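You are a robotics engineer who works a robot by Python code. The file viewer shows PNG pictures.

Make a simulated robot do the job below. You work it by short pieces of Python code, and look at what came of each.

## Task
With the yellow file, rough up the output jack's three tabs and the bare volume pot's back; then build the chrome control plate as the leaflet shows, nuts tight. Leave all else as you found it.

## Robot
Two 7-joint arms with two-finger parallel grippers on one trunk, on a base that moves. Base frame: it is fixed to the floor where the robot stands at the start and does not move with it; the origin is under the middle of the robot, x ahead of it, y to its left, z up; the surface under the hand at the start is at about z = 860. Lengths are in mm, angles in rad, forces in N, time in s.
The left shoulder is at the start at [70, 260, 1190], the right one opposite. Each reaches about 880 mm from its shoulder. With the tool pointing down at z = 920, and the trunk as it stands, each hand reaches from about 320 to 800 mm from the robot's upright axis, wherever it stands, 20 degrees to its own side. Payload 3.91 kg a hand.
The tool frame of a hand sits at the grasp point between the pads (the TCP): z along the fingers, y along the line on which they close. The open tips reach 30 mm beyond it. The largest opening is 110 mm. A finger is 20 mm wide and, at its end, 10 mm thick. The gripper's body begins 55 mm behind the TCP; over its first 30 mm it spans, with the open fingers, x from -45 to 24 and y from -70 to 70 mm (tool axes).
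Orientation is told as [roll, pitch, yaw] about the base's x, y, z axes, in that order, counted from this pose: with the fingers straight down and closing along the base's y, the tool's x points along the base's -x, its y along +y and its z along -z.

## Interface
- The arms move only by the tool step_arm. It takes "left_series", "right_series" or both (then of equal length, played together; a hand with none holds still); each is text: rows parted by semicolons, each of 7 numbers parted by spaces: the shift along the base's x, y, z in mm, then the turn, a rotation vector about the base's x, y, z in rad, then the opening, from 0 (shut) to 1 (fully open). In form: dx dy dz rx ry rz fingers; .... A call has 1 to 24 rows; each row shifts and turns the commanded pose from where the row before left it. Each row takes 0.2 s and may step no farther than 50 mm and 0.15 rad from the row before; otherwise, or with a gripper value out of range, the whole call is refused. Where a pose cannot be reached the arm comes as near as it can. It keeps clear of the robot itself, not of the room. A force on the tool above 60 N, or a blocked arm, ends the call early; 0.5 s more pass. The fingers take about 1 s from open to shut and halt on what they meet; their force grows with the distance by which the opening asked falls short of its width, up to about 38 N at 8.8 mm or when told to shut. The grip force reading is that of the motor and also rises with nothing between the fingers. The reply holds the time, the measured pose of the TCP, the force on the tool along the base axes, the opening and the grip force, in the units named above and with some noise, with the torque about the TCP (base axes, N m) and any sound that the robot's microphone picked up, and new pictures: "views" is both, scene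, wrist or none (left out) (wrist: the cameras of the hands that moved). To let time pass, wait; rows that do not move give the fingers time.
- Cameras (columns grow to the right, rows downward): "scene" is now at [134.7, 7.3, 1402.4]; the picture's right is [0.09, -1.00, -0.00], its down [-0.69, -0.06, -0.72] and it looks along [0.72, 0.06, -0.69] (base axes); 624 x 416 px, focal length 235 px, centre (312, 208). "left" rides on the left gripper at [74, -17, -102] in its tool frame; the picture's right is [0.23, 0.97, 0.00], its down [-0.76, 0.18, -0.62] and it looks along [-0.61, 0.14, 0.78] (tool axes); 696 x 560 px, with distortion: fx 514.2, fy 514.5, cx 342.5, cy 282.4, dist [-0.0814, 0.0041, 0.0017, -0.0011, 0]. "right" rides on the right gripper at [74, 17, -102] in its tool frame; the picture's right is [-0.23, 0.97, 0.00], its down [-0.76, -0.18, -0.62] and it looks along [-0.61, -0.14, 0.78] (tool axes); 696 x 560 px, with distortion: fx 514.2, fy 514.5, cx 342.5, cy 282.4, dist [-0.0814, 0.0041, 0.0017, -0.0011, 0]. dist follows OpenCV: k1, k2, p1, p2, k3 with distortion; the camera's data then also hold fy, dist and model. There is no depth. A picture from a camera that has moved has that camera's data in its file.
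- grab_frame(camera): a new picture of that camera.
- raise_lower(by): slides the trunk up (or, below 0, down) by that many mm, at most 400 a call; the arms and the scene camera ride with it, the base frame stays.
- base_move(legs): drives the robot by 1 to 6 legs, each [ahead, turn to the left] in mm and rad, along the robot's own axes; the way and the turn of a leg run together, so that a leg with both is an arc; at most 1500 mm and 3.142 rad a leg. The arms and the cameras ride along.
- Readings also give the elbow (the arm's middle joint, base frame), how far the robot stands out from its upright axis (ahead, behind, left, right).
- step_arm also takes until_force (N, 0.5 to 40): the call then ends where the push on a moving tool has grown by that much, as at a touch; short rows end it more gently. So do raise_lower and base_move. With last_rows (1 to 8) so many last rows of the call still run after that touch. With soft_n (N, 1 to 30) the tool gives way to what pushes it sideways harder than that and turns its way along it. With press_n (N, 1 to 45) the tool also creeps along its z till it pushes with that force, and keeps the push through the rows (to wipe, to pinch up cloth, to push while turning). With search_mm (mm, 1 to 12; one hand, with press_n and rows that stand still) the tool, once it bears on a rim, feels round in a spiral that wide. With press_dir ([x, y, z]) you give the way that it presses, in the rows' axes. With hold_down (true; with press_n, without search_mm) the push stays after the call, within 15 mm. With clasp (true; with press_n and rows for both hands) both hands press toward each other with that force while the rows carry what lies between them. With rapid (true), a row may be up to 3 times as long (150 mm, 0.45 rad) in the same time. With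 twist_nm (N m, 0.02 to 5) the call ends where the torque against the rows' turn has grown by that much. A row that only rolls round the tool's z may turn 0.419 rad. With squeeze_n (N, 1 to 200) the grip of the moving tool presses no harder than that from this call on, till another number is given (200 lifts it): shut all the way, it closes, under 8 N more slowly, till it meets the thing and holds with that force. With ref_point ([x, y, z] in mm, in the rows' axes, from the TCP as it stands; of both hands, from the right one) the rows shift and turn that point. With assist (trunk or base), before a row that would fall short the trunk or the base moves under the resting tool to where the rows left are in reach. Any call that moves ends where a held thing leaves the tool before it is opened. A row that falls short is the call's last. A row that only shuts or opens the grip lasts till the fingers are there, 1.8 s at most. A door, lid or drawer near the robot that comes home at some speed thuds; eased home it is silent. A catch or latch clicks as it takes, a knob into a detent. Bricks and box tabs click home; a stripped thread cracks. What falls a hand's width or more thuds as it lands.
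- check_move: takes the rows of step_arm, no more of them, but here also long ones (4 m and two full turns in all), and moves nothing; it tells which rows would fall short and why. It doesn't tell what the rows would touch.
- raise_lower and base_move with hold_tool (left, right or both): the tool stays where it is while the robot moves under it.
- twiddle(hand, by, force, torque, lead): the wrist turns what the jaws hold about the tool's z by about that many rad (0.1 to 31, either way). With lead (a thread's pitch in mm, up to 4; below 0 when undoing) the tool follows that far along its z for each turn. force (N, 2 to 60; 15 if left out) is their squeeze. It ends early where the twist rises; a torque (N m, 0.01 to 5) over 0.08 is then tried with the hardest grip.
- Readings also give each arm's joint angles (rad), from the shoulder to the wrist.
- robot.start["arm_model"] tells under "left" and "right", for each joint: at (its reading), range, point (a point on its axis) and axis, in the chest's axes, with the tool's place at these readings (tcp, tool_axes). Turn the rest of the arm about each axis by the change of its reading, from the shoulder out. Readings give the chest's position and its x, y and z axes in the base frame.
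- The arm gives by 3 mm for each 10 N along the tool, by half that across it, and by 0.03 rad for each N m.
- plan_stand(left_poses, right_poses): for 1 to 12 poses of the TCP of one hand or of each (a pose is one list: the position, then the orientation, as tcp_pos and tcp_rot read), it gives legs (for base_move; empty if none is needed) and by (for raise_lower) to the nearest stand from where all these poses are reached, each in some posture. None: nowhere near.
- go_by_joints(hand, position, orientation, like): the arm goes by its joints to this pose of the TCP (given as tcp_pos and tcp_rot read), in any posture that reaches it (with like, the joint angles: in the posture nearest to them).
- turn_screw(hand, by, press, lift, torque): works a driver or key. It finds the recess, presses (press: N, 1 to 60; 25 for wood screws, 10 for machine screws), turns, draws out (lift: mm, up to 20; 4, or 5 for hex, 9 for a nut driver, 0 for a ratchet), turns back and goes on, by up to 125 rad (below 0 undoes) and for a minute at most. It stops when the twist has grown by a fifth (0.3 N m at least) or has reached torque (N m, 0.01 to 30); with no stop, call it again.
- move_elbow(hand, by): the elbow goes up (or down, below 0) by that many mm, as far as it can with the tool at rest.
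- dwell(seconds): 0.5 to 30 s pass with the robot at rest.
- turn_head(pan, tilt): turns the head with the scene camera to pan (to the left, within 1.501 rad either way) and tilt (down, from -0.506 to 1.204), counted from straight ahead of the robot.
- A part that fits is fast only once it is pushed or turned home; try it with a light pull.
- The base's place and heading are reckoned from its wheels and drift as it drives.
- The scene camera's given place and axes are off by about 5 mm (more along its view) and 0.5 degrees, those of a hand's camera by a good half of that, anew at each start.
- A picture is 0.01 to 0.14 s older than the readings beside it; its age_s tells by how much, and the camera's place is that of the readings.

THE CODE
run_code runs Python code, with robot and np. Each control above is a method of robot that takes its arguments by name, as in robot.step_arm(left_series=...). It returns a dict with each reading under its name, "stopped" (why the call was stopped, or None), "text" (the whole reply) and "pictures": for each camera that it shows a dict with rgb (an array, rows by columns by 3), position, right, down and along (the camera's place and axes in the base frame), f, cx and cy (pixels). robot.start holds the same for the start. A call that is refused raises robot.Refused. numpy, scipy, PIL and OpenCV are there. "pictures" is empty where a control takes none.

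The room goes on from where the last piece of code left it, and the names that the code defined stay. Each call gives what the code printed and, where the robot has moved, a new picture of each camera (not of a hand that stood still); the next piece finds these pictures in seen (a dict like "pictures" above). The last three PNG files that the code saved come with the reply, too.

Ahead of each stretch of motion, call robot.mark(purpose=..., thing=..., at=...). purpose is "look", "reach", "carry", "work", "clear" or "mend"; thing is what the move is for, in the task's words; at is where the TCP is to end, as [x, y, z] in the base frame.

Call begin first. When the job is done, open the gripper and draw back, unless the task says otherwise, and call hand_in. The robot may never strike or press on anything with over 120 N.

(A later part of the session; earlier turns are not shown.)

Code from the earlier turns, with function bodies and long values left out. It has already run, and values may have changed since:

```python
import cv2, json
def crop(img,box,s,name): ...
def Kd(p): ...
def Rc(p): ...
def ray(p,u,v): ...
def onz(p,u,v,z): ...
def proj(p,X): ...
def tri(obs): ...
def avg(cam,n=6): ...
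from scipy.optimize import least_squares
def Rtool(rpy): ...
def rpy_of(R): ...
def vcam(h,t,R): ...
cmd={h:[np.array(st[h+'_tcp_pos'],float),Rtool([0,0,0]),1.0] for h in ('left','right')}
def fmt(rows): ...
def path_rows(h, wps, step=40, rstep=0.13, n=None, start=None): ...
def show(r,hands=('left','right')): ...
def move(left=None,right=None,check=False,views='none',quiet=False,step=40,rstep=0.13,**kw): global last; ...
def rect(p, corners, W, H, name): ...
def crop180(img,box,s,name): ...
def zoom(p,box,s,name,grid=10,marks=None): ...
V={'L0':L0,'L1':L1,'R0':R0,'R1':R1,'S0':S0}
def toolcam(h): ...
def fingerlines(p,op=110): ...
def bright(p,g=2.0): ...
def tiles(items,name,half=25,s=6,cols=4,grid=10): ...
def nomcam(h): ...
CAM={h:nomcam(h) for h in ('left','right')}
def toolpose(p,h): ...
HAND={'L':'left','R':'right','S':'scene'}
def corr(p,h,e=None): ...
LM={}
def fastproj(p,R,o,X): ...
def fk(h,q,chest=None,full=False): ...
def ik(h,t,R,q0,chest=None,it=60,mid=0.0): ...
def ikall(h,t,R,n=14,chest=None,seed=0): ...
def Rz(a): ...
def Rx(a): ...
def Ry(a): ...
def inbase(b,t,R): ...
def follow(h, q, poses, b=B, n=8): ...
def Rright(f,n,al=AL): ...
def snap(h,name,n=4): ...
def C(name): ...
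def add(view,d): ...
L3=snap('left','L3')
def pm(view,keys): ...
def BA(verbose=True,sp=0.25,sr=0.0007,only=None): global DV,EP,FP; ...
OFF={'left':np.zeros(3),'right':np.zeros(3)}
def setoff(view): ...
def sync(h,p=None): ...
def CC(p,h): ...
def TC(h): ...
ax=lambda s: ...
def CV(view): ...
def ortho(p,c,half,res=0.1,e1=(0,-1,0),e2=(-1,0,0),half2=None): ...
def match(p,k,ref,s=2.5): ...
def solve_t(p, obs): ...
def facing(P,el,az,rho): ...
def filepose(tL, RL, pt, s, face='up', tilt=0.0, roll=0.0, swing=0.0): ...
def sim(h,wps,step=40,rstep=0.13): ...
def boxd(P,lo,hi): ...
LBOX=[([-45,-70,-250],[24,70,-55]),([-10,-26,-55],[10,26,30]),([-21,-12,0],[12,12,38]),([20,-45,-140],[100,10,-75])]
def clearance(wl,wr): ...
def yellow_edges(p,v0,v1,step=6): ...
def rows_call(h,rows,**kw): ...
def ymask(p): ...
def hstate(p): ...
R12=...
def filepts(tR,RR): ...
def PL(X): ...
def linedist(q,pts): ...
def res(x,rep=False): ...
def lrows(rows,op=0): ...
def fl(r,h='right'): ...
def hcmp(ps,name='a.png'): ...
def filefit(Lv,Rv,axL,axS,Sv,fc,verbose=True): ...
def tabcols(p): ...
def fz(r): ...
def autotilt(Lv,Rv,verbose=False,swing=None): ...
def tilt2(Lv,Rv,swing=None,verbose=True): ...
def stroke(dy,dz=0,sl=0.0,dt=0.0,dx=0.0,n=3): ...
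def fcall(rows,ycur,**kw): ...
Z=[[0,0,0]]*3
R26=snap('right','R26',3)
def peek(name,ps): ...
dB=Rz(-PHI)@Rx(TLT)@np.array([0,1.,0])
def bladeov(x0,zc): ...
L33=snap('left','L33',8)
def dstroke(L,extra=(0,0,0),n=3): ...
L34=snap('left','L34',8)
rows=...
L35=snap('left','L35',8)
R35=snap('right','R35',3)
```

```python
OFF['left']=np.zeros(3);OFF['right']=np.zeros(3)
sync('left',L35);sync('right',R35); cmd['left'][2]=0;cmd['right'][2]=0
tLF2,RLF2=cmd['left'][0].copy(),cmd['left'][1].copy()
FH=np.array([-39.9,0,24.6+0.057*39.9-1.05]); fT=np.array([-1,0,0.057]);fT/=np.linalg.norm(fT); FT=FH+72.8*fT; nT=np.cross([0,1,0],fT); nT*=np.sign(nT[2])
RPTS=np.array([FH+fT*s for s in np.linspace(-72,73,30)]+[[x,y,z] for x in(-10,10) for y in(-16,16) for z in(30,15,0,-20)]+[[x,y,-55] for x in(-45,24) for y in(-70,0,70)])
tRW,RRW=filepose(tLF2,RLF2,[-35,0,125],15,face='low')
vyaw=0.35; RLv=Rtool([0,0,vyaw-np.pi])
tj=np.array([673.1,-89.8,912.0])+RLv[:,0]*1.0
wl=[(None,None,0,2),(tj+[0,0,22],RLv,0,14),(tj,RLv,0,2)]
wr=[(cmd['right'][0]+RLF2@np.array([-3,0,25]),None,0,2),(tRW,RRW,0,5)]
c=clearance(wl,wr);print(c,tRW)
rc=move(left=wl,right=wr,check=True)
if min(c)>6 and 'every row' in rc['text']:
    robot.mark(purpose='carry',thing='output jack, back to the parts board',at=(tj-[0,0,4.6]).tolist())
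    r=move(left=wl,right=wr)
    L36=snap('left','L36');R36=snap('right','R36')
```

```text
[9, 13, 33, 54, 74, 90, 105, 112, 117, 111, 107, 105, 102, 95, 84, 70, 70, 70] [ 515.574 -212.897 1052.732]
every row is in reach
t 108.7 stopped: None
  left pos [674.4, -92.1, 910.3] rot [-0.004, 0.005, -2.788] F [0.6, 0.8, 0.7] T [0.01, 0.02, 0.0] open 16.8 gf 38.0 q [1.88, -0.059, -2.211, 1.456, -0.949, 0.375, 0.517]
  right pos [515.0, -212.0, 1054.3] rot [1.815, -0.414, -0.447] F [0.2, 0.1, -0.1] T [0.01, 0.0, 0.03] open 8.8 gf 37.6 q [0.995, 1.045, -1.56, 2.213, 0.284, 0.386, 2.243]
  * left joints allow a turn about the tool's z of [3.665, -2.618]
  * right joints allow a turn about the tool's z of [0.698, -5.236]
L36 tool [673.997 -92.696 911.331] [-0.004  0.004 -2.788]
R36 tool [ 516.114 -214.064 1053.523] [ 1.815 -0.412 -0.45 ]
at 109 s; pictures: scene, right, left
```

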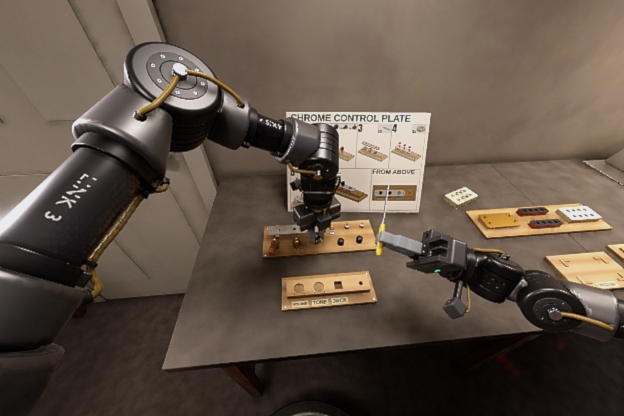

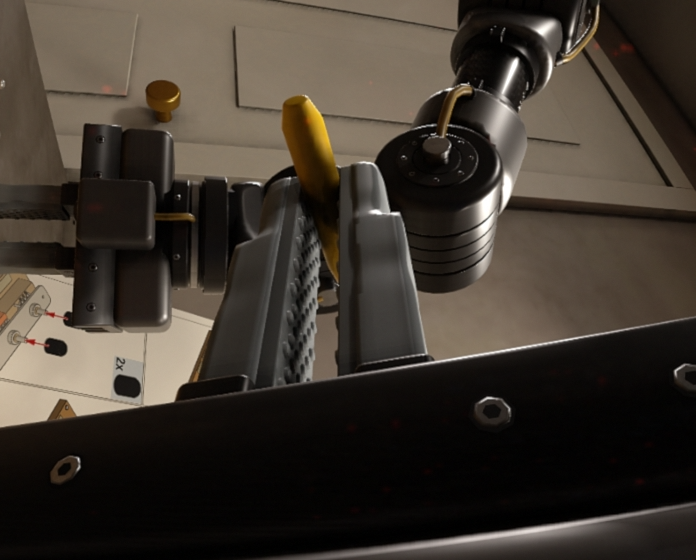

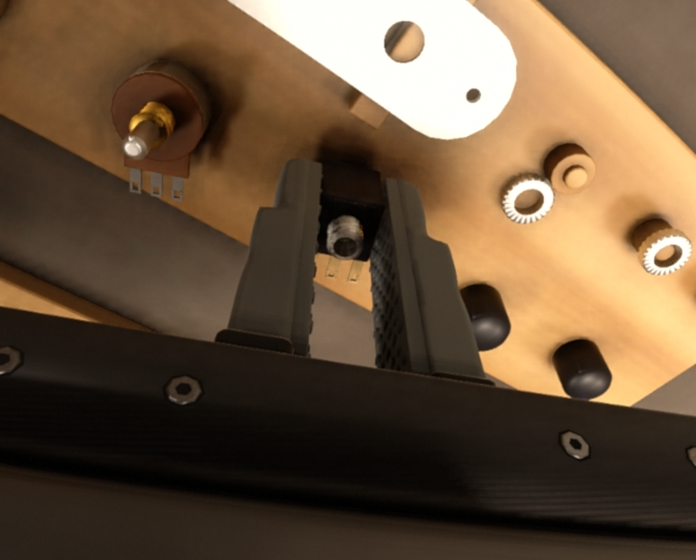

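```python
def locate(name,keys,ref,thr=0.8,verbose=True):
    h=HAND[name[0]]; p=C(name); obs={}
    for k in keys:
        rf=ref[k] if isinstance(ref,dict) else ref
        d,sc=match(p,k,rf,s=3.5)
        if verbose: print(k,d[:2],round(sc,2),end='; ')
        if sc>thr: obs[k]=proj(p,LM[k]+d)[0]
    x,e=solve_t(p,obs); t,R=toolpose(V[name],h); c=np.mean([LM[k] for k in obs],0); Q=cv2.Rodrigues(x[3:])[0]
    t2=Q@(t-c)+c+x[:3]; R2=Q@R
    q=dict(p); q['position']=Q@(p['position']-c)+c+x[:3]
    for k in ('right','down','along'): q[k]=Q@p[k]
    LOC[name]=q
    print('\n',name,'shift',x[:3].round(2),'rot',(x[3:]*1000).round(1),'res',np.abs(e).max(),'tool',t2.round(2),rpy_of(R2).round(4))
    cmd[h][0],cmd[h][1]=t2,R2
    return t2,R2,obs
LOC={}
t,R,obs=locate('L36',['plR','plRs','volTop','nutA','pegA','nutB'],'L3')
dz=t[2]-907.4
r=rows_call('left',[[0,0,-(dz-1.5),0.004,-0.004,0,0]]+[[0,0,-0.6,0,0,0,0]]*7,until_force=2.5)
L37=snap('left','L37'); t,R,obs=locate('L37',['plR','plRs','volTop','nutA','pegA','nutB'],'L3')
tJset,RJset=t.copy(),R.copy()
vc=LM['volTop']
robot.mark(purpose='reach',thing='bare volume pot',at=[vc[0],vc[1],906])
r=move(left=[(None,None,0.27,2),(t+[0,0,30],None,0.3,2),([vc[0],vc[1]-12,939],RLv,0.33,2),([vc[0],vc[1],934],RLv,0.33,1)])
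L38=snap('left','L38')
```

```text
plR [-0.4 -0.1] 0.98; plRs [-0.3 -0.1] 0.99; volTop [-0.6  0.1] 0.78; nutA [-0.4 -0.2] 0.98; pegA [-0.2 -0.3] 0.99; nutB [-0.3 -0.4] 0.97; 
 L36 shift [ 0.26 -0.01 -0.37] rot [-0.  -0.  -0.5] res 0.4 tool [674.28 -92.68 910.96] [-0.004  0.004 -2.789]
t 110.3 stopped: stopped in row 6 (left hand): the force on the tool changed by as much as was asked; the commanded pose now lies on the row's line, as far along as the tool got
  left pos [672.7, -91.7, 907.7] rot [-0.002, 0.003, -2.788] F [0.6, -0.8, 0.1] T [0.02, -0.01, 0.03] open 16.8 gf 37.3 q [1.874, -0.059, -2.215, 1.454, -0.946, 0.372, 0.513]
  * left joints allow a turn about the tool's z of [3.665, -2.618]
  * stopped in row 6 (left hand) the force on the tool changed by as much as was asked; the commanded pose now lies on the row's line, as far along as the tool got
L37 tool [674.687 -90.642 908.618] [-0.004  0.003 -2.788]
plR [-0.1  0.9] 0.98; plRs [0.1 0.7] 0.99; volTop [-0.7  1.2] 0.79; nutA [-0.   0.5] 0.98; pegA [0.2 0.5] 0.99; nutB [-0.   0.2] 0.93; 
 L37 shift [-0.16 -0.99 -0.69] rot [ 0.   0.  -0.6] res 0.6 tool [674.55 -91.61 907.93] [-0.005  0.003 -2.788]
t 112.7 stopped: None
  left pos [669.1, -37.1, 932.3] rot [0.001, 0.006, -2.796] F [0.6, -1.9, -0.1] T [0.04, 0.0, 0.03] open 35.9 gf 0.1 q [1.939, 0.094, -2.189, 1.648, -0.969, 0.319, 0.511]
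  * left joints allow a turn about the tool's z of [3.665, -2.618]
L38 tool [668.816 -37.533 932.918] [ 0.001  0.004 -2.797]
at 113 s; pictures: scene, left
```

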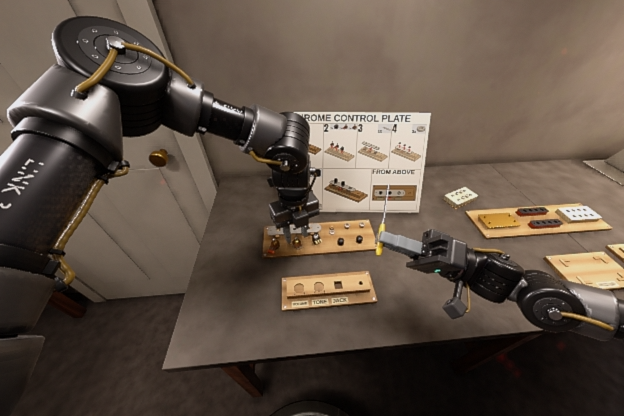

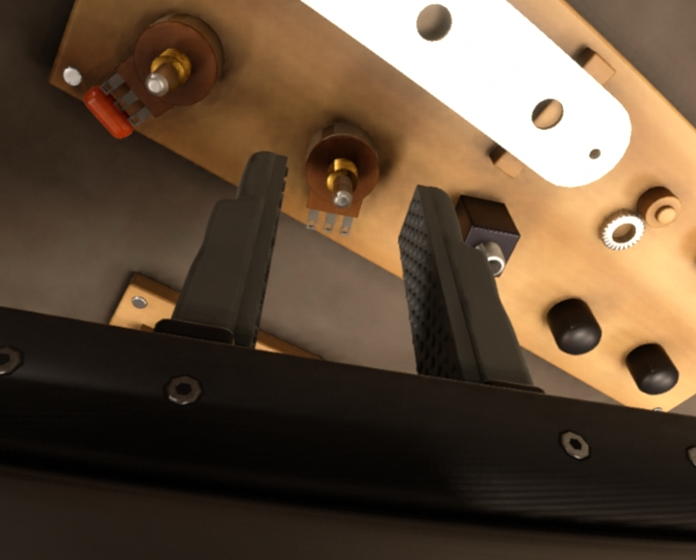

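```python
t,R,obs=locate('L38',['plR','plRs','plMid','nutA','pegA','pbFL','jigBL'],dict(plR='L3',plRs='L3',plMid='L2',nutA='L3',pegA='L3',pbFL='L1',jigBL='L1'))
def circ(c,r,n=48,R=np.eye(3)):
    a=np.linspace(0,2*np.pi,n); return np.array(c,float)+np.stack([r*np.cos(a),r*np.sin(a),0*a],1)@R.T
p=LOC['L38']
mk=lambda c:[proj(p,circ([c[0],c[1],z],r)) for z,r in((882.8,12),(870,12),(901.8,3),(890.8,4.75))]
zoom(bright(L38,1.5),(285,110,405,245),8,'a.png',marks=mk(LM['volTop'])+[proj(p,LM[k]) for k in('volW1','volW2')])
zoom(bright(L38,1.5),(50,5,240,150),7,'b.png',marks=mk(LM['toneTop'])+[proj(p,LM[k]) for k in('toneW1','toneW2','pbFL')])
```

```text
plR [-0.4 -0.4] 0.95; plRs [-0.4 -0.6] 0.99; plMid [-1.1 -0.8] 0.71; nutA [-0.5 -0.8] 0.97; pegA [-0.4 -0.7] 0.98; pbFL [-2.9 -3.5] 0.44; jigBL [-0.6  0.1] 0.46; 
 L38 shift [ 0.34  0.07 -0.71] rot [ 0.1 -0.1 -0. ] res 0.2 tool [669.16 -37.47 932.22] [ 0.001  0.004 -2.797]
at 113 s; pictures: a.png, b.png
```

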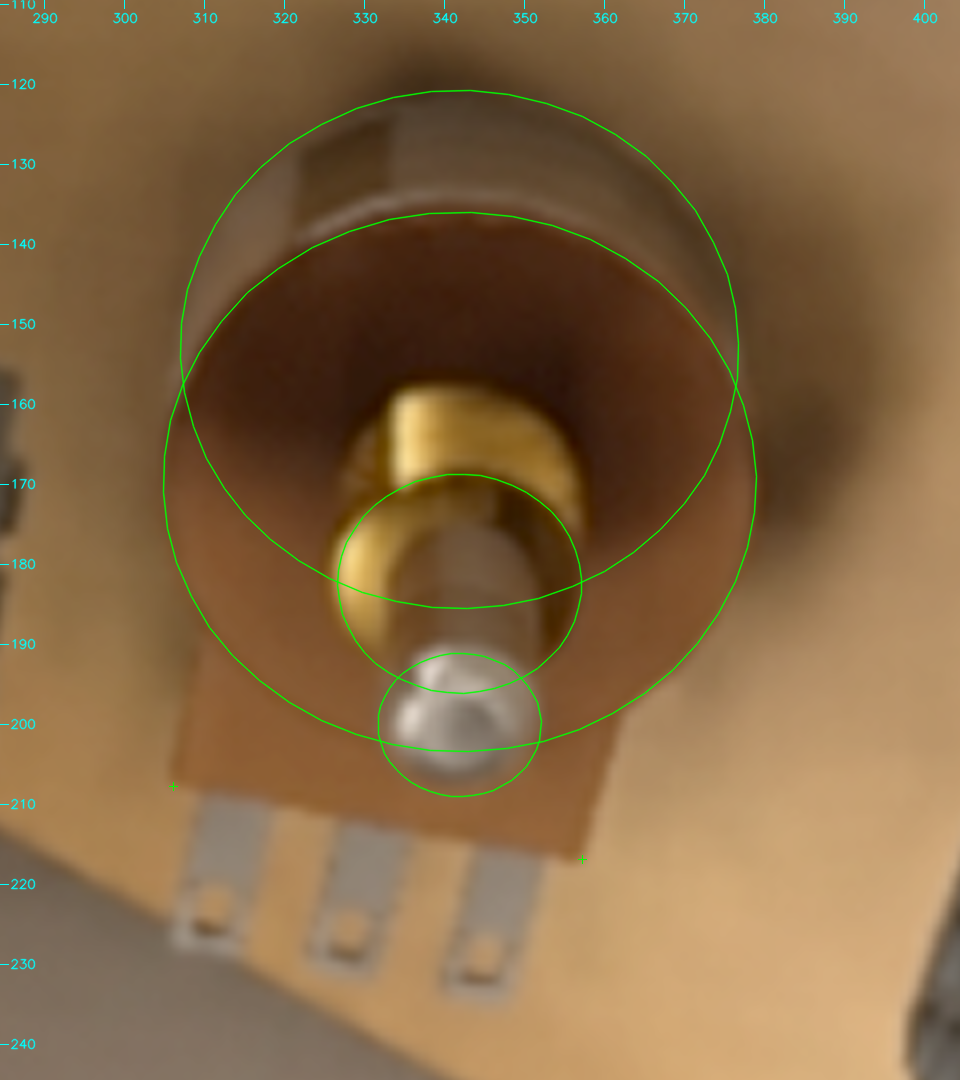

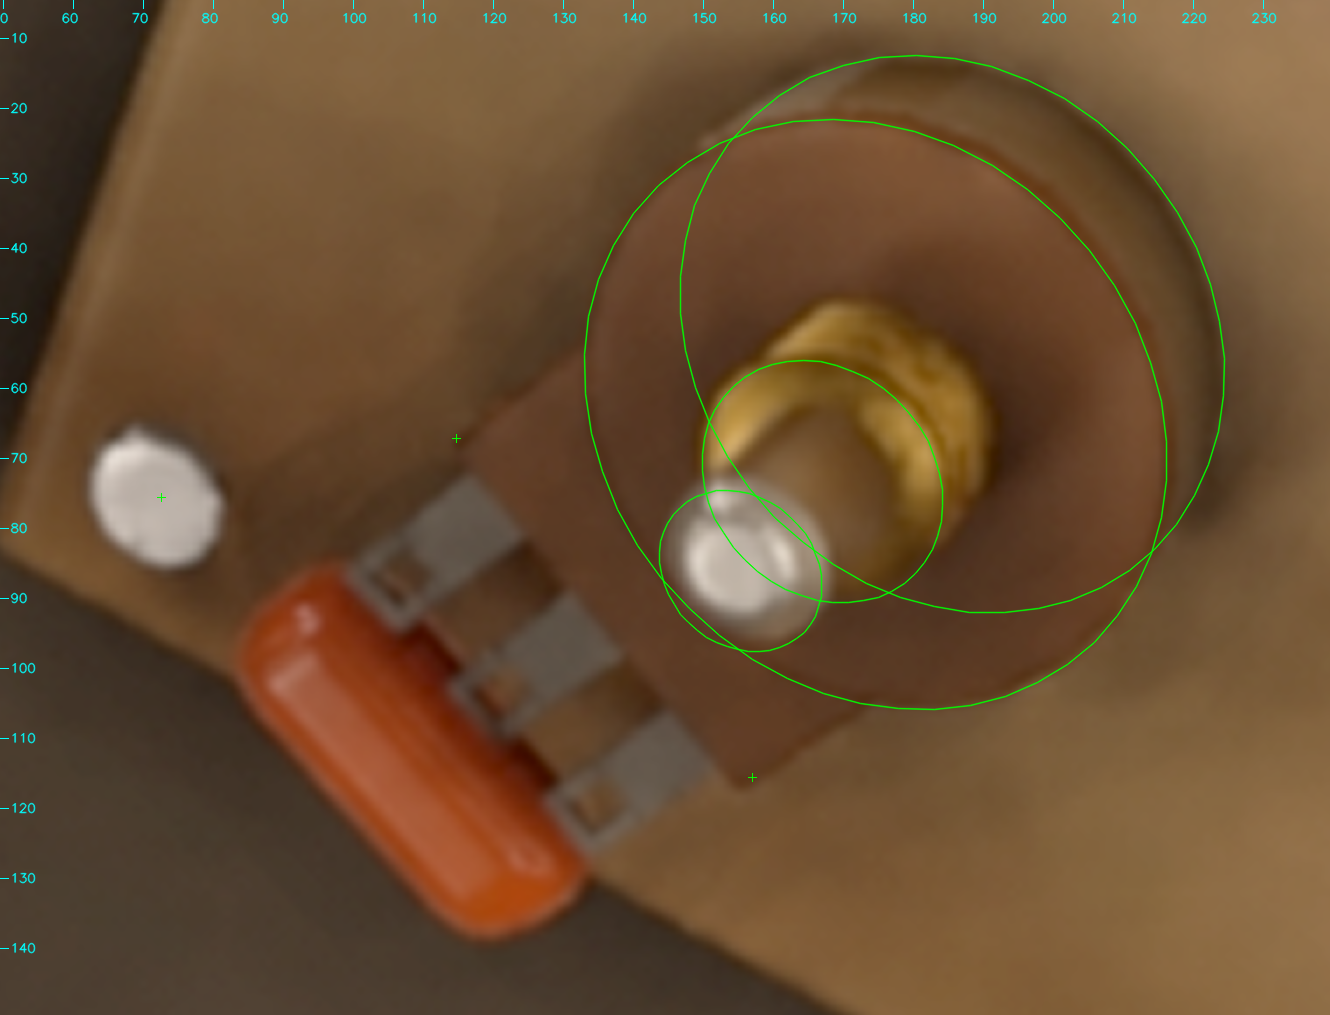

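```python
def fitcirc(obs,z,c0,r0):
    def res(x):
        out=[]
        for p,pts in obs:
            P=np.array([onz(p,u,v,z) for u,v in pts]); out+=list(np.linalg.norm(P[:,:2]-x[:2],axis=1)-x[2])
        return out
    s=least_squares(res,[c0[0],c0[1],r0]); return s.x,np.round(s.fun,2)
zoom(L3,(0,215,150,335),8,'a.png')
pl6=CV('L6');pl1=CV('L1');pl3=CV('L3')
print('tone',fitcirc([(pl6,[(38.8,111),(62,97.3),(99.3,119.5),(75,133.9),(50,126.5),(88,104)]),(pl1,[(219.7,16),(251,48),(278.3,20),(230,38.5),(272,37)])],886,[530,-81],12.7))
print('vol',fitcirc([(pl1,[(327.8,20),(357,51.3),(386,22),(336,42),(378,42)])],886,[531,-35],12.7))
sq=np.mean([LM[k] for k in('sqBL','sqBR','sqFL','sqFR')],0);print('sq',sq)
for z in (882,881.5,881,880): print(z,fitcirc([(pl6,[(41,108),(55,121),(75,126),(92,122.5),(97.5,116)])],z,[530,-81],12.7))
print('pins base',onz(pl6,28,122.5,886),onz(pl6,74.3,143,886))
for z in (892,894,896): print(z,onz(pl6,26.5,133.5,z),onz(pl6,73.6,153.7,z))
# jack pocket floor from the start picture of the right camera
p=CV('R0')
for z in (874,872,870): print(z,onz(p,632.7,37.5,z),LM['sqBL'])
```

```text
tone (array([530.935, -79.772,  12.29 ]), array([-0.04,  0.03,  0.08,  0.11, -0.24,  0.19,  0.1 , -0.13,  0.33, -0.23, -0.21]))
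vol (array([531.769, -33.568,  12.443]), array([ 0.04, -0.03, -0.05, -0.04,  0.08]))
sq [ 529.696 -125.971  886.006]
882 (array([531.086, -79.669,  11.886]), array([ 0.07, -0.13,  0.04,  0.13, -0.11]))
881.5 (array([530.53 , -79.944,  11.922]), array([ 0.07, -0.13,  0.04,  0.13, -0.11]))
881 (array([529.975, -80.219,  11.958]), array([ 0.07, -0.13,  0.04,  0.13, -0.11]))
880 (array([528.865, -80.77 ,  12.03 ]), array([ 0.07, -0.13,  0.04,  0.13, -0.11]))
pins base [515.649 -68.892 886.   ] [515.143 -91.05  886.   ]
892 [515.63  -68.844 892.   ] [515.043 -91.148 892.   ]
894 [518.194 -67.812 894.   ] [517.614 -89.827 894.   ]
896 [520.758 -66.78  896.   ] [520.185 -88.507 896.   ]
874 [ 538.869 -117.367  874.   ] [ 539.748 -116.588  886.03 ]
872 [ 539.53  -116.393  872.   ] [ 539.748 -116.588  886.03 ]
870 [ 540.192 -115.42   870.   ] [ 539.748 -116.588  886.03 ]
at 113 s; pictures: a.png
```

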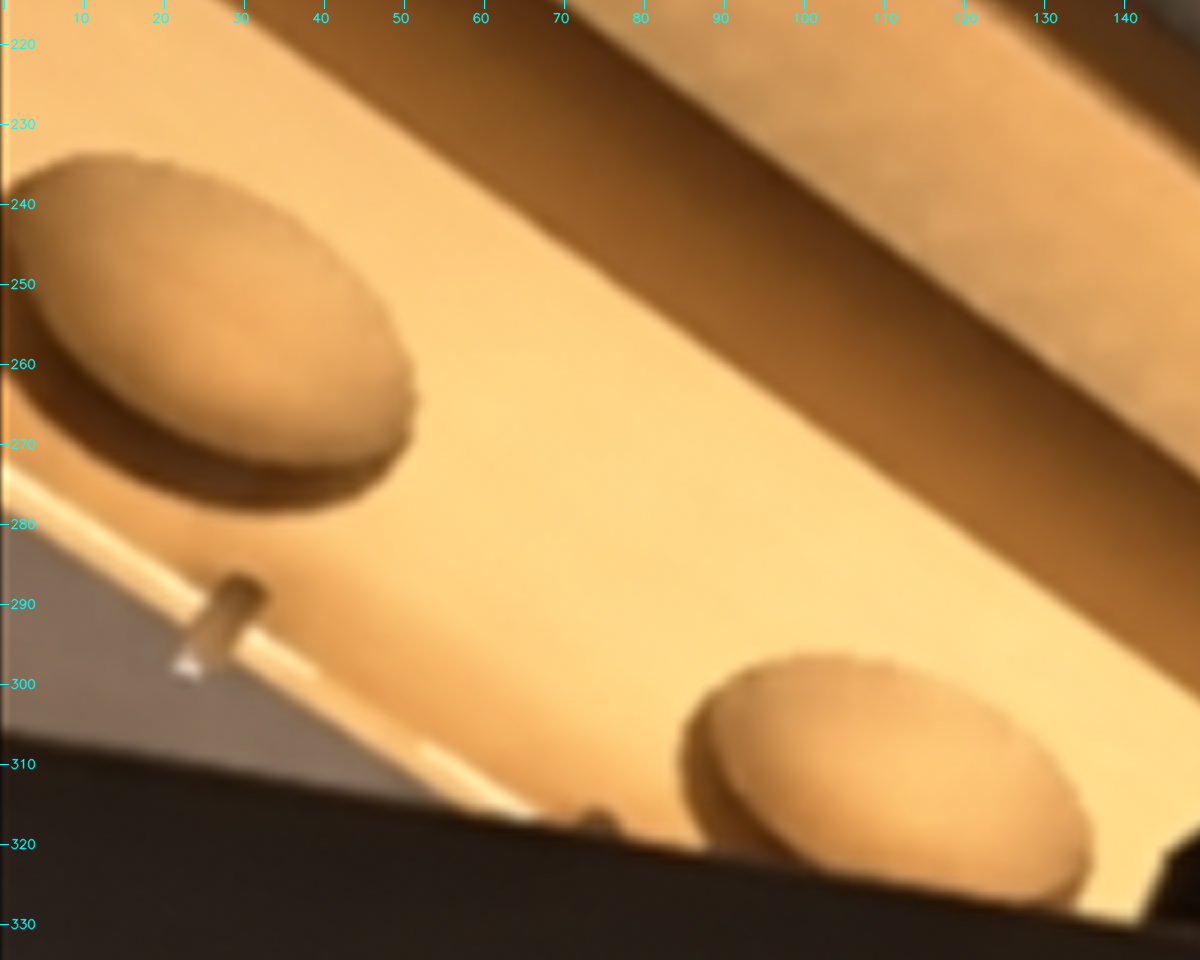

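```python
RLv=Rtool([0,0,0.347-np.pi]); tv=np.array([668.6,-36.6,905.8])
r=move(left=[(tv+[0,0,4],RLv,0.30,3),(tv,RLv,0.28,2),(None,None,0,1)])
L39=snap('left','L39'); t,R,obs=locate('L39',['plR','plRs','nutA','pegA','plMid'],dict(plR='L3',plRs='L3',plMid='L2',nutA='L3',pegA='L3'))
p=LOC['L39']
zoom(bright(L39,1.5),(275,130,420,290),6.5,'a.png',marks=mk(LM['volTop'])+[proj(p,LM[k]) for k in('volW1','volW2')])
```

```text
t 114.1 stopped: None
  left pos [667.0, -36.0, 905.7] rot [-0.005, 0.0, -2.791] F [-0.2, -0.4, 3.8] T [0.0, -0.01, -0.01] open 22.6 gf 38.4 q [1.902, 0.082, -2.218, 1.639, -0.937, 0.291, 0.518]
  * left joints allow a turn about the tool's z of [3.665, -2.618]
L39 tool [666.686 -36.391 908.087] [-0.002 -0.    -2.792]
plR [-0.3 -0.1] 0.93; plRs [-0.3 -0.5] 0.98; nutA [-0.4 -0.7] 0.96; pegA [3.5 3.5] 0.0; plMid [-0.4 -0. ] 0.89; 
 L39 shift [ 0.27 -0.24 -0.78] rot [ 0.3 -0.1 -0.7] res 0.4 tool [666.99 -36.61 907.32] [-0.003 -0.    -2.793]
at 114 s; pictures: scene, left, a.png
```

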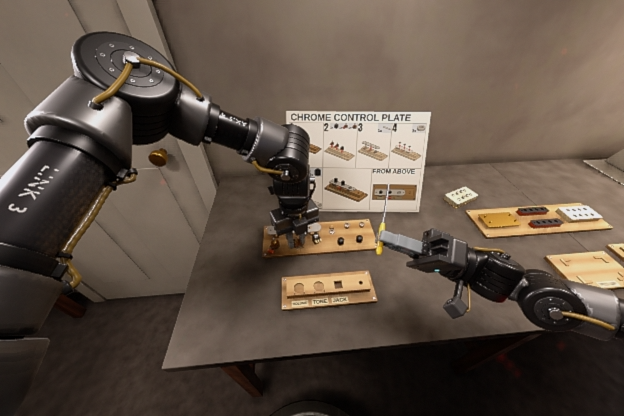

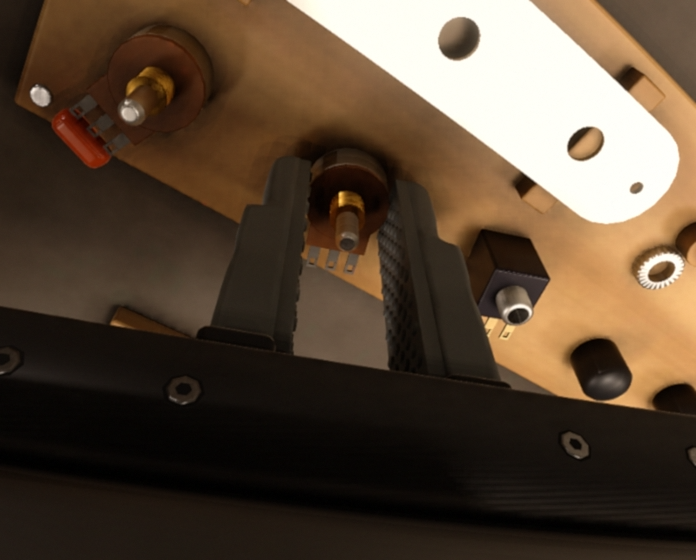

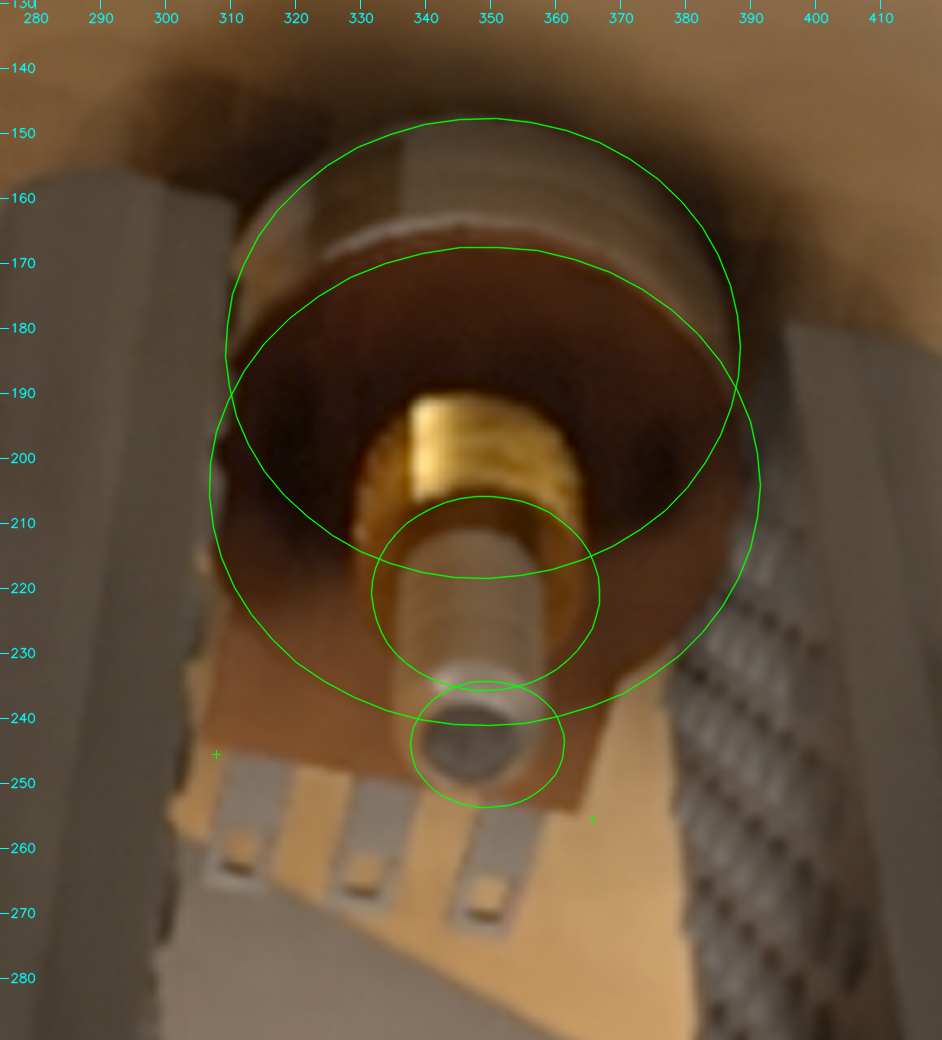

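```python
robot.mark(purpose='mend',thing='bare volume pot, deeper grip',at=[668.2,-36.8,904])
r=rows_call('left',[[0,0,0,0,0,0,0.26],[0,0,0,0,0,0,0.26],[1.2,0,-2.1,0,0,0,0.26],[0,0,0,0,0,0,0.26]])
r=rows_call('left',[[0,0,0,0,0,0,0]])
L40=snap('left','L40'); t,R,obs=locate('L40',['plR','plRs','nutA','plMid'],dict(plR='L3',plRs='L3',plMid='L2',nutA='L3',pegA='L3'))
p=LOC['L40']
zoom(bright(L40,1.5),(275,130,420,290),6.5,'a.png',marks=mk(LM['volTop'])+[proj(p,LM[k]) for k in('volW1','volW2')])
```

```text
t 115.5 stopped: None
  left pos [668.9, -36.2, 904.4] rot [-0.005, 0.0, -2.791] F [0.4, -0.3, 0.2] T [0.0, -0.02, -0.01] open 28.5 gf 0.1 q [1.897, 0.082, -2.22, 1.634, -0.935, 0.29, 0.515]
  * left joints allow a turn about the tool's z of [3.665, -2.618]
t 116.3 stopped: None
  left pos [669.0, -36.4, 904.2] rot [-0.005, 0.0, -2.791] F [0.6, -0.5, -0.1] T [-0.04, 0.01, 0.03] open 22.8 gf 38.1 q [1.897, 0.082, -2.222, 1.634, -0.935, 0.29, 0.515]
  * left_mean force [0.08, -0.09, 0.12]
  * right_mean force [0.22, 0.21, -0.08]
  * left joints allow a turn about the tool's z of [3.665, -2.618]
L40 tool [669.061 -35.697 904.227] [-0.004 -0.001 -2.792]
plR [0.6 1.1] 0.93; plRs [0.6 0.9] 0.98; nutA [0.7 1.1] 0.95; plMid [0.5 0.7] 0.89; 
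 L40 shift [-0.52 -0.56  0.51] rot [ 0.1  0.  -0.8] res 0.5 tool [668.58 -36.23 904.75] [-0.004 -0.001 -2.793]
at 116 s; pictures: scene, a.png
```

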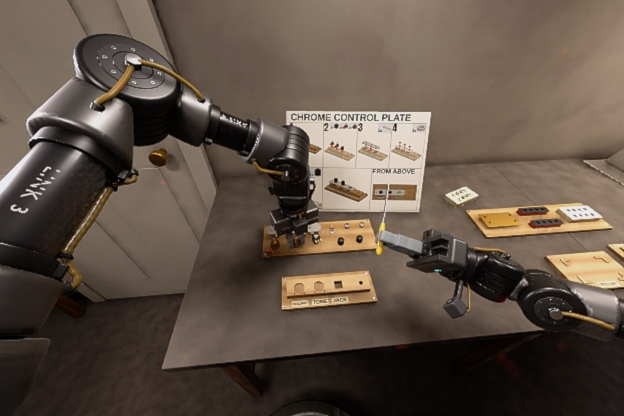

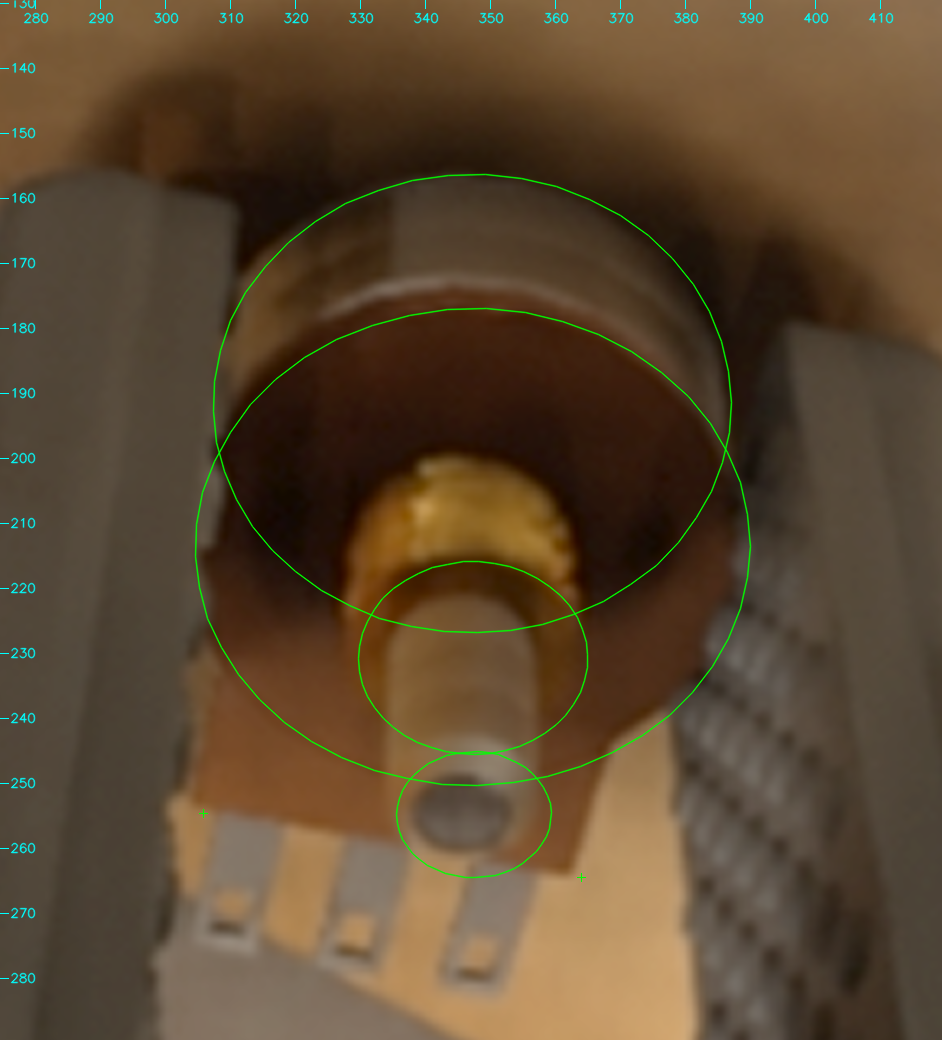

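```python
tPick,RPick=t.copy(),R.copy()
sync('right',R36)
p=C('R36'); print(proj(p,tLF2+RLF2@np.array([0,0,34.5])))
wl=[(t+[0,0,36],None,0,3),(tLF2,RLF2,0,16)]
print(clearance(wl,[(None,None,0)]))
rc=move(left=wl,check=True)
if 'every row' in rc['text']:
    robot.mark(purpose='carry',thing='bare volume pot, to the file',at=tLF2.tolist())
    r=move(left=wl)
    L41=snap('left','L41');R41=snap('right','R41',8)
    q=proj(C('R41'),tLF2+RLF2@np.array([0,0,34.5]))[0]
    zoom(bright(R41,1.3),(q[0]-60,q[1]-60,q[0]+60,q[1]+60),8,'a.png')
```

```text
[[286.237 209.796]]
[117, 117, 117, 125, 131, 133, 133, 133, 135, 137, 135, 125, 117, 110, 104, 98, 93, 90, 90]
every row is in reach
t 121.1 stopped: None
  left pos [622.1, -88.5, 1074.5] rot [1.128, -1.097, -3.043] F [-0.2, 0.1, 0.2] T [0.01, -0.02, 0.0] open 22.8 gf 38.0 q [1.471, 0.705, -1.63, 1.894, -0.182, 0.45, 0.913]
  * left joints allow a turn about the tool's z of [4.014, -2.094]
L41 tool [ 621.95   -86.474 1075.651] [ 1.129 -1.098 -3.046]
R41 tool [ 516.006 -213.643 1053.709] [ 1.814 -0.412 -0.45 ]
at 121 s; pictures: scene, left, a.png
```

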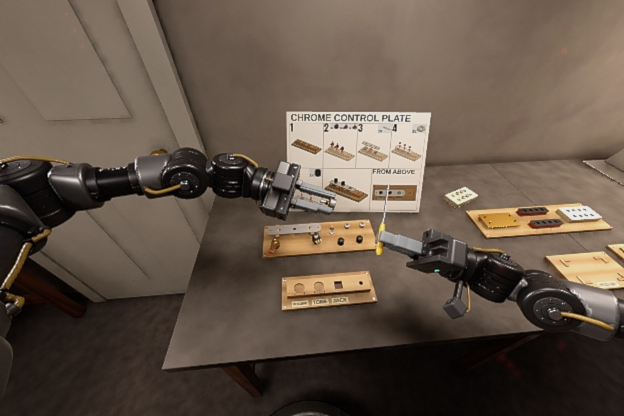

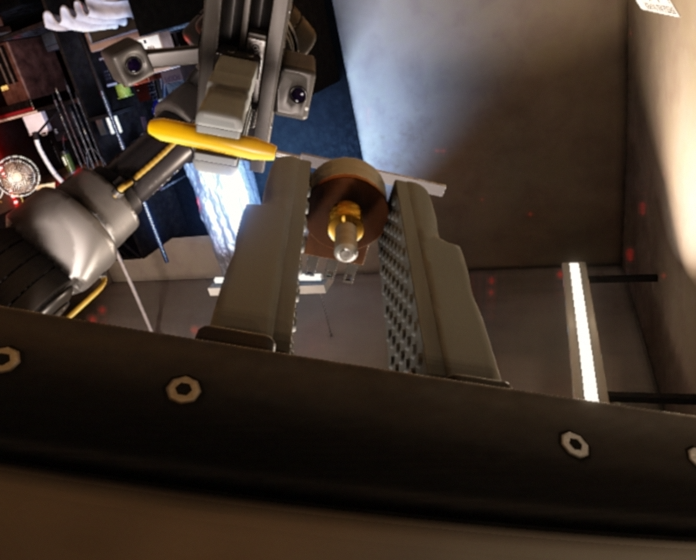

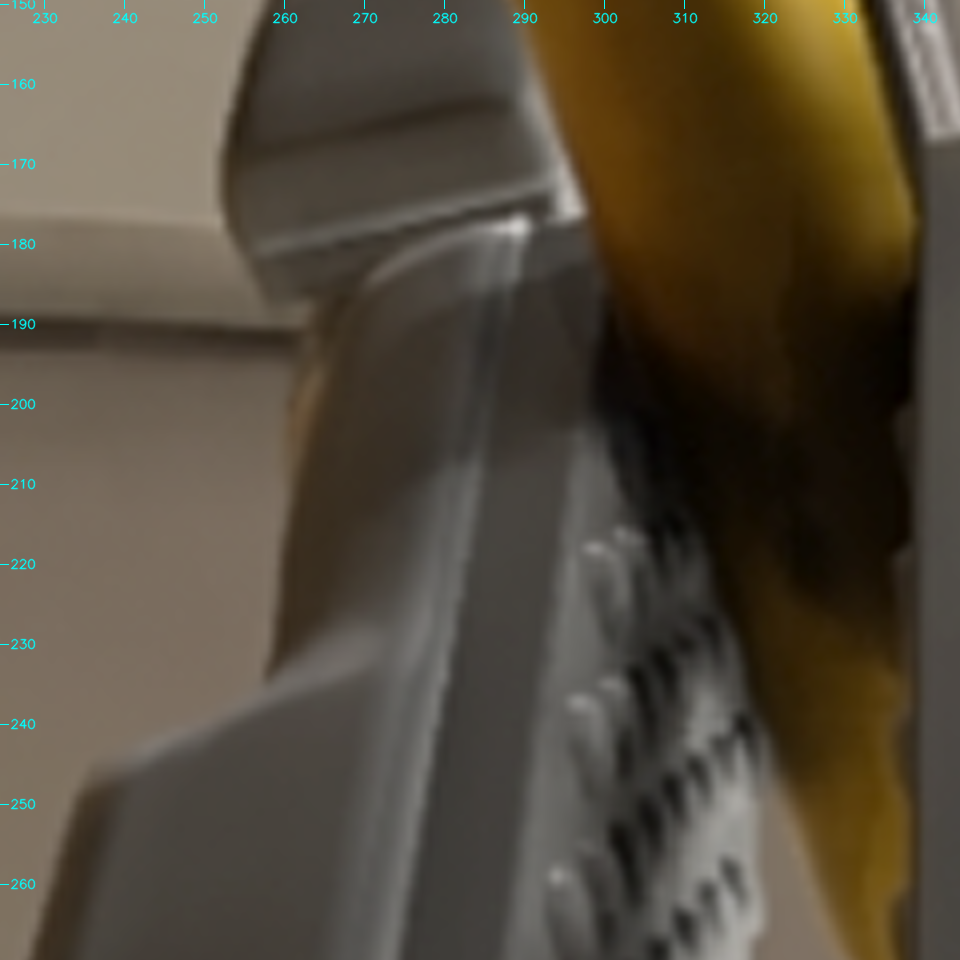

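```python
tl,RL=toolpose(L41,'left'); zL=RL[:,2]; cmd['left'][0],cmd['left'][1]=tl,RL
def pcam(tR,RR,h='right'):
    p=dict(R41 if h=='right' else L41); M=RR@CAM[h][1]; p['position']=tR+RR@CAM[h][0]; p['right'],p['down'],p['along']=M.T; return corr(p,h)
for pt,s in (([-55,0,55],15),([-50,0,60],10),([-55,0,70],15),([-45,0,70],0),([35,0,60],15),([30,0,70],15),([25,0,60],5)):
    tR,RR=filepose(tl,RL,pt,s,face='low'); q=proj(pcam(tR,RR),tl+circ([0,0,34.5],12)@RL.T); print(pt,s,q.min(0).round(),q.max(0).round())
```

```text
[-55, 0, 55] 15 [196. 301.] [258. 344.]
[-50, 0, 60] 10 [205. 280.] [267. 325.]
[-55, 0, 70] 15 [203. 275.] [262. 318.]
[-45, 0, 70] 0 [211. 241.] [273. 288.]
[35, 0, 60] 15 [424. 248.] [489. 297.]
[30, 0, 70] 15 [408. 234.] [470. 282.]
[25, 0, 60] 5 [394. 231.] [460. 283.]
at 121 s; pictures: none, as the robot has not moved
```

```python
tR,RR=filepose(tl,RL,[38,0,54],22,face='low'); print(proj(pcam(tR,RR),tl+circ([0,0,34.5],12)@RL.T).min(0))
LBOX[2]=([-26,-12,0],[12,12,34.6])
wr=[(tR,RR,0,6)]; print(clearance([(None,None,0)],wr))
robot.mark(purpose='reach',thing="bare volume pot's back, with the yellow file",at=tR.tolist())
r=move(right=wr)
L42=snap('left','L42',6);R42=snap('right','R42',10);S42=snap('scene','S42',8)
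q=proj(C('R42'),tl+RL@np.array([0,0,34.5]))[0]; qb=q.copy()
zoom(bright(R42,1.4),(q[0]-60,q[1]-55,q[0]+60,q[1]+55),9,'a.png',marks=[proj(C('R42'),tl+circ([0,0,34.5],12)@RL.T)])
```

```text
[436.731 271.547]
[84, 71, 59, 47, 37, 34]
t 122.9 stopped: None
  right pos [561.7, -136.4, 1000.5] rot [1.815, -0.414, -0.447] F [0.0, 0.1, -0.4] T [0.01, 0.01, 0.03] open 8.8 gf 37.8 q [0.941, 0.766, -1.585, 2.021, 0.293, 0.319, 2.154]
  * right joints allow a turn about the tool's z of [0.873, -5.236]
L42 tool [ 621.826  -86.575 1075.627] [ 1.129 -1.098 -3.045]
R42 tool [ 560.355 -137.427  999.528] [ 1.816 -0.413 -0.449]
at 123 s; pictures: scene, right, a.png
```

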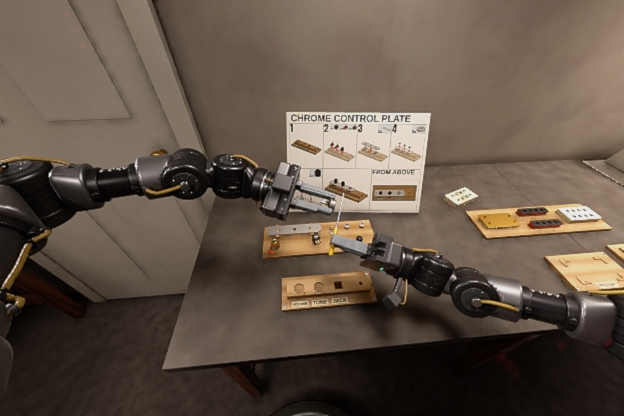

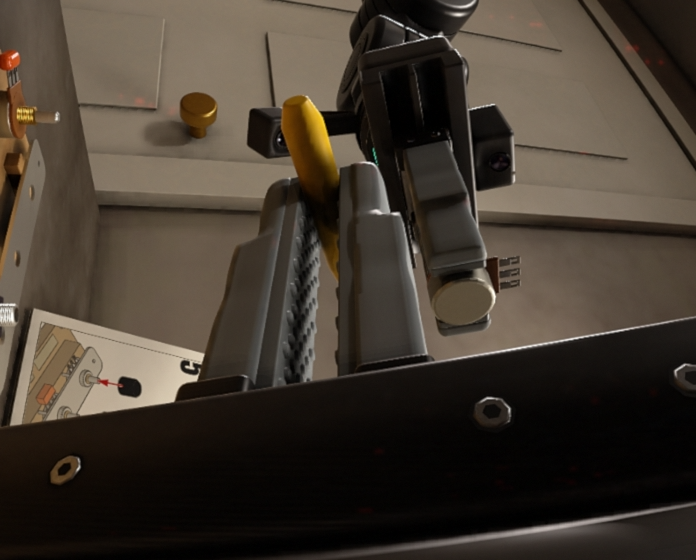

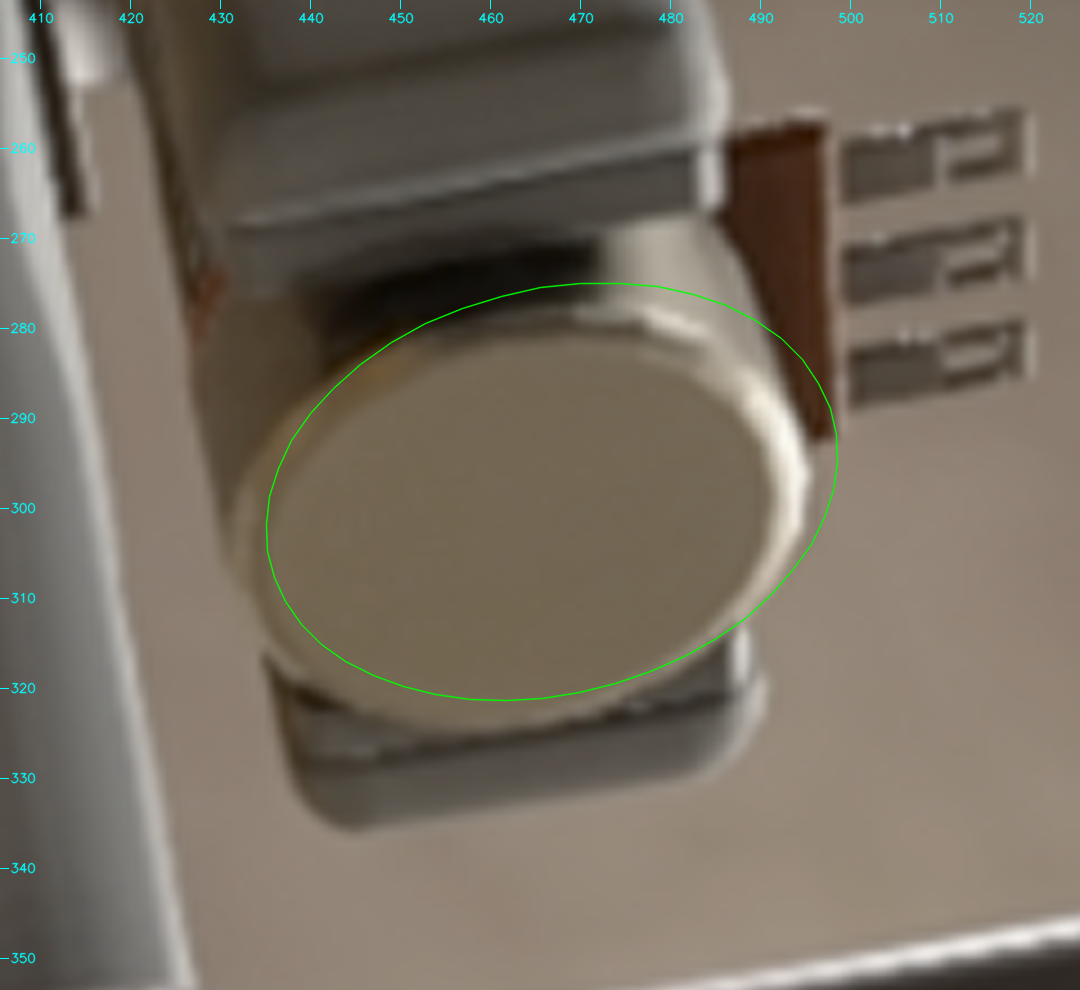

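```python
robot.mark(purpose='work',thing="bare volume pot's back, with the yellow file",at=(tR+RL@np.array([-38,0,-19.5])).tolist())
r=rows_call('right',lrows([[-15,-1,-7],[-15,-1,-6],[-12.5,-1,-3]]))
r=rows_call('right',lrows([[0,0,-1.0]]+[[0,0,-0.7]]*10),until_force=1.8)
r=fcall([[0,0,-0.8]]+Z+[[0,0,0]],0)
L43=snap('left','L43',6);R43=snap('right','R43',2)
tl,Rl=toolpose(L43,'left');tr,Rr=toolpose(R43,'right'); print(Rl.T@(tr-tl),Rl.T@Rr)
zoom(bright(L43,1.3),(0,100,520,300),2.9,'a.png',grid=20,marks=[PL([[-5.7+w,y,34.5] for y in(-25,48)]) for w in(-3,3)])
```

```text
t 123.8 stopped: None
  right pos [545.5, -122.8, 1040.4] rot [1.815, -0.414, -0.447] F [0.4, 0.3, 0.7] T [0.01, -0.02, -0.05] open 8.8 gf 37.7 q [0.977, 0.777, -1.555, 2.15, 0.262, 0.19, 2.169]
  * right joints allow a turn about the tool's z of [0.873, -5.236]
t 125.0 stopped: stopped in row 4 (right hand): the force on the tool changed by as much as was asked; the commanded pose now lies on the row's line, as far along as the tool got
  right pos [544.3, -121.2, 1040.1] rot [1.814, -0.41, -0.449] F [0.1, -0.5, -0.4] T [0.02, 0.02, -0.04] open 8.8 gf 37.9 q [0.976, 0.773, -1.553, 2.15, 0.262, 0.188, 2.168]
  * right joints allow a turn about the tool's z of [0.873, -5.236]
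  * stopped in row 4 (right hand) the force on the tool changed by as much as was asked; the commanded pose now lies on the row's line, as far along as the tool got
right [ 0.7  -0.11  1.5 ] left [-0.34 -0.04 -1.72]
Fz -1.61 TL [ 0.017 -0.005  0.013] TR [ 0.127 -0.03  -0.026]
L43 tool [ 621.901  -85.5   1075.955] [ 1.129 -1.097 -3.045]
R43 tool [ 545.998 -121.809 1039.614] [ 1.817 -0.411 -0.454]
[ -3.748 -66.242  63.232] [[-0.001 -1.    -0.005]
 [-0.998  0.001  0.058]
 [-0.058  0.005 -0.998]]
at 126 s; pictures: scene, right, a.png
```

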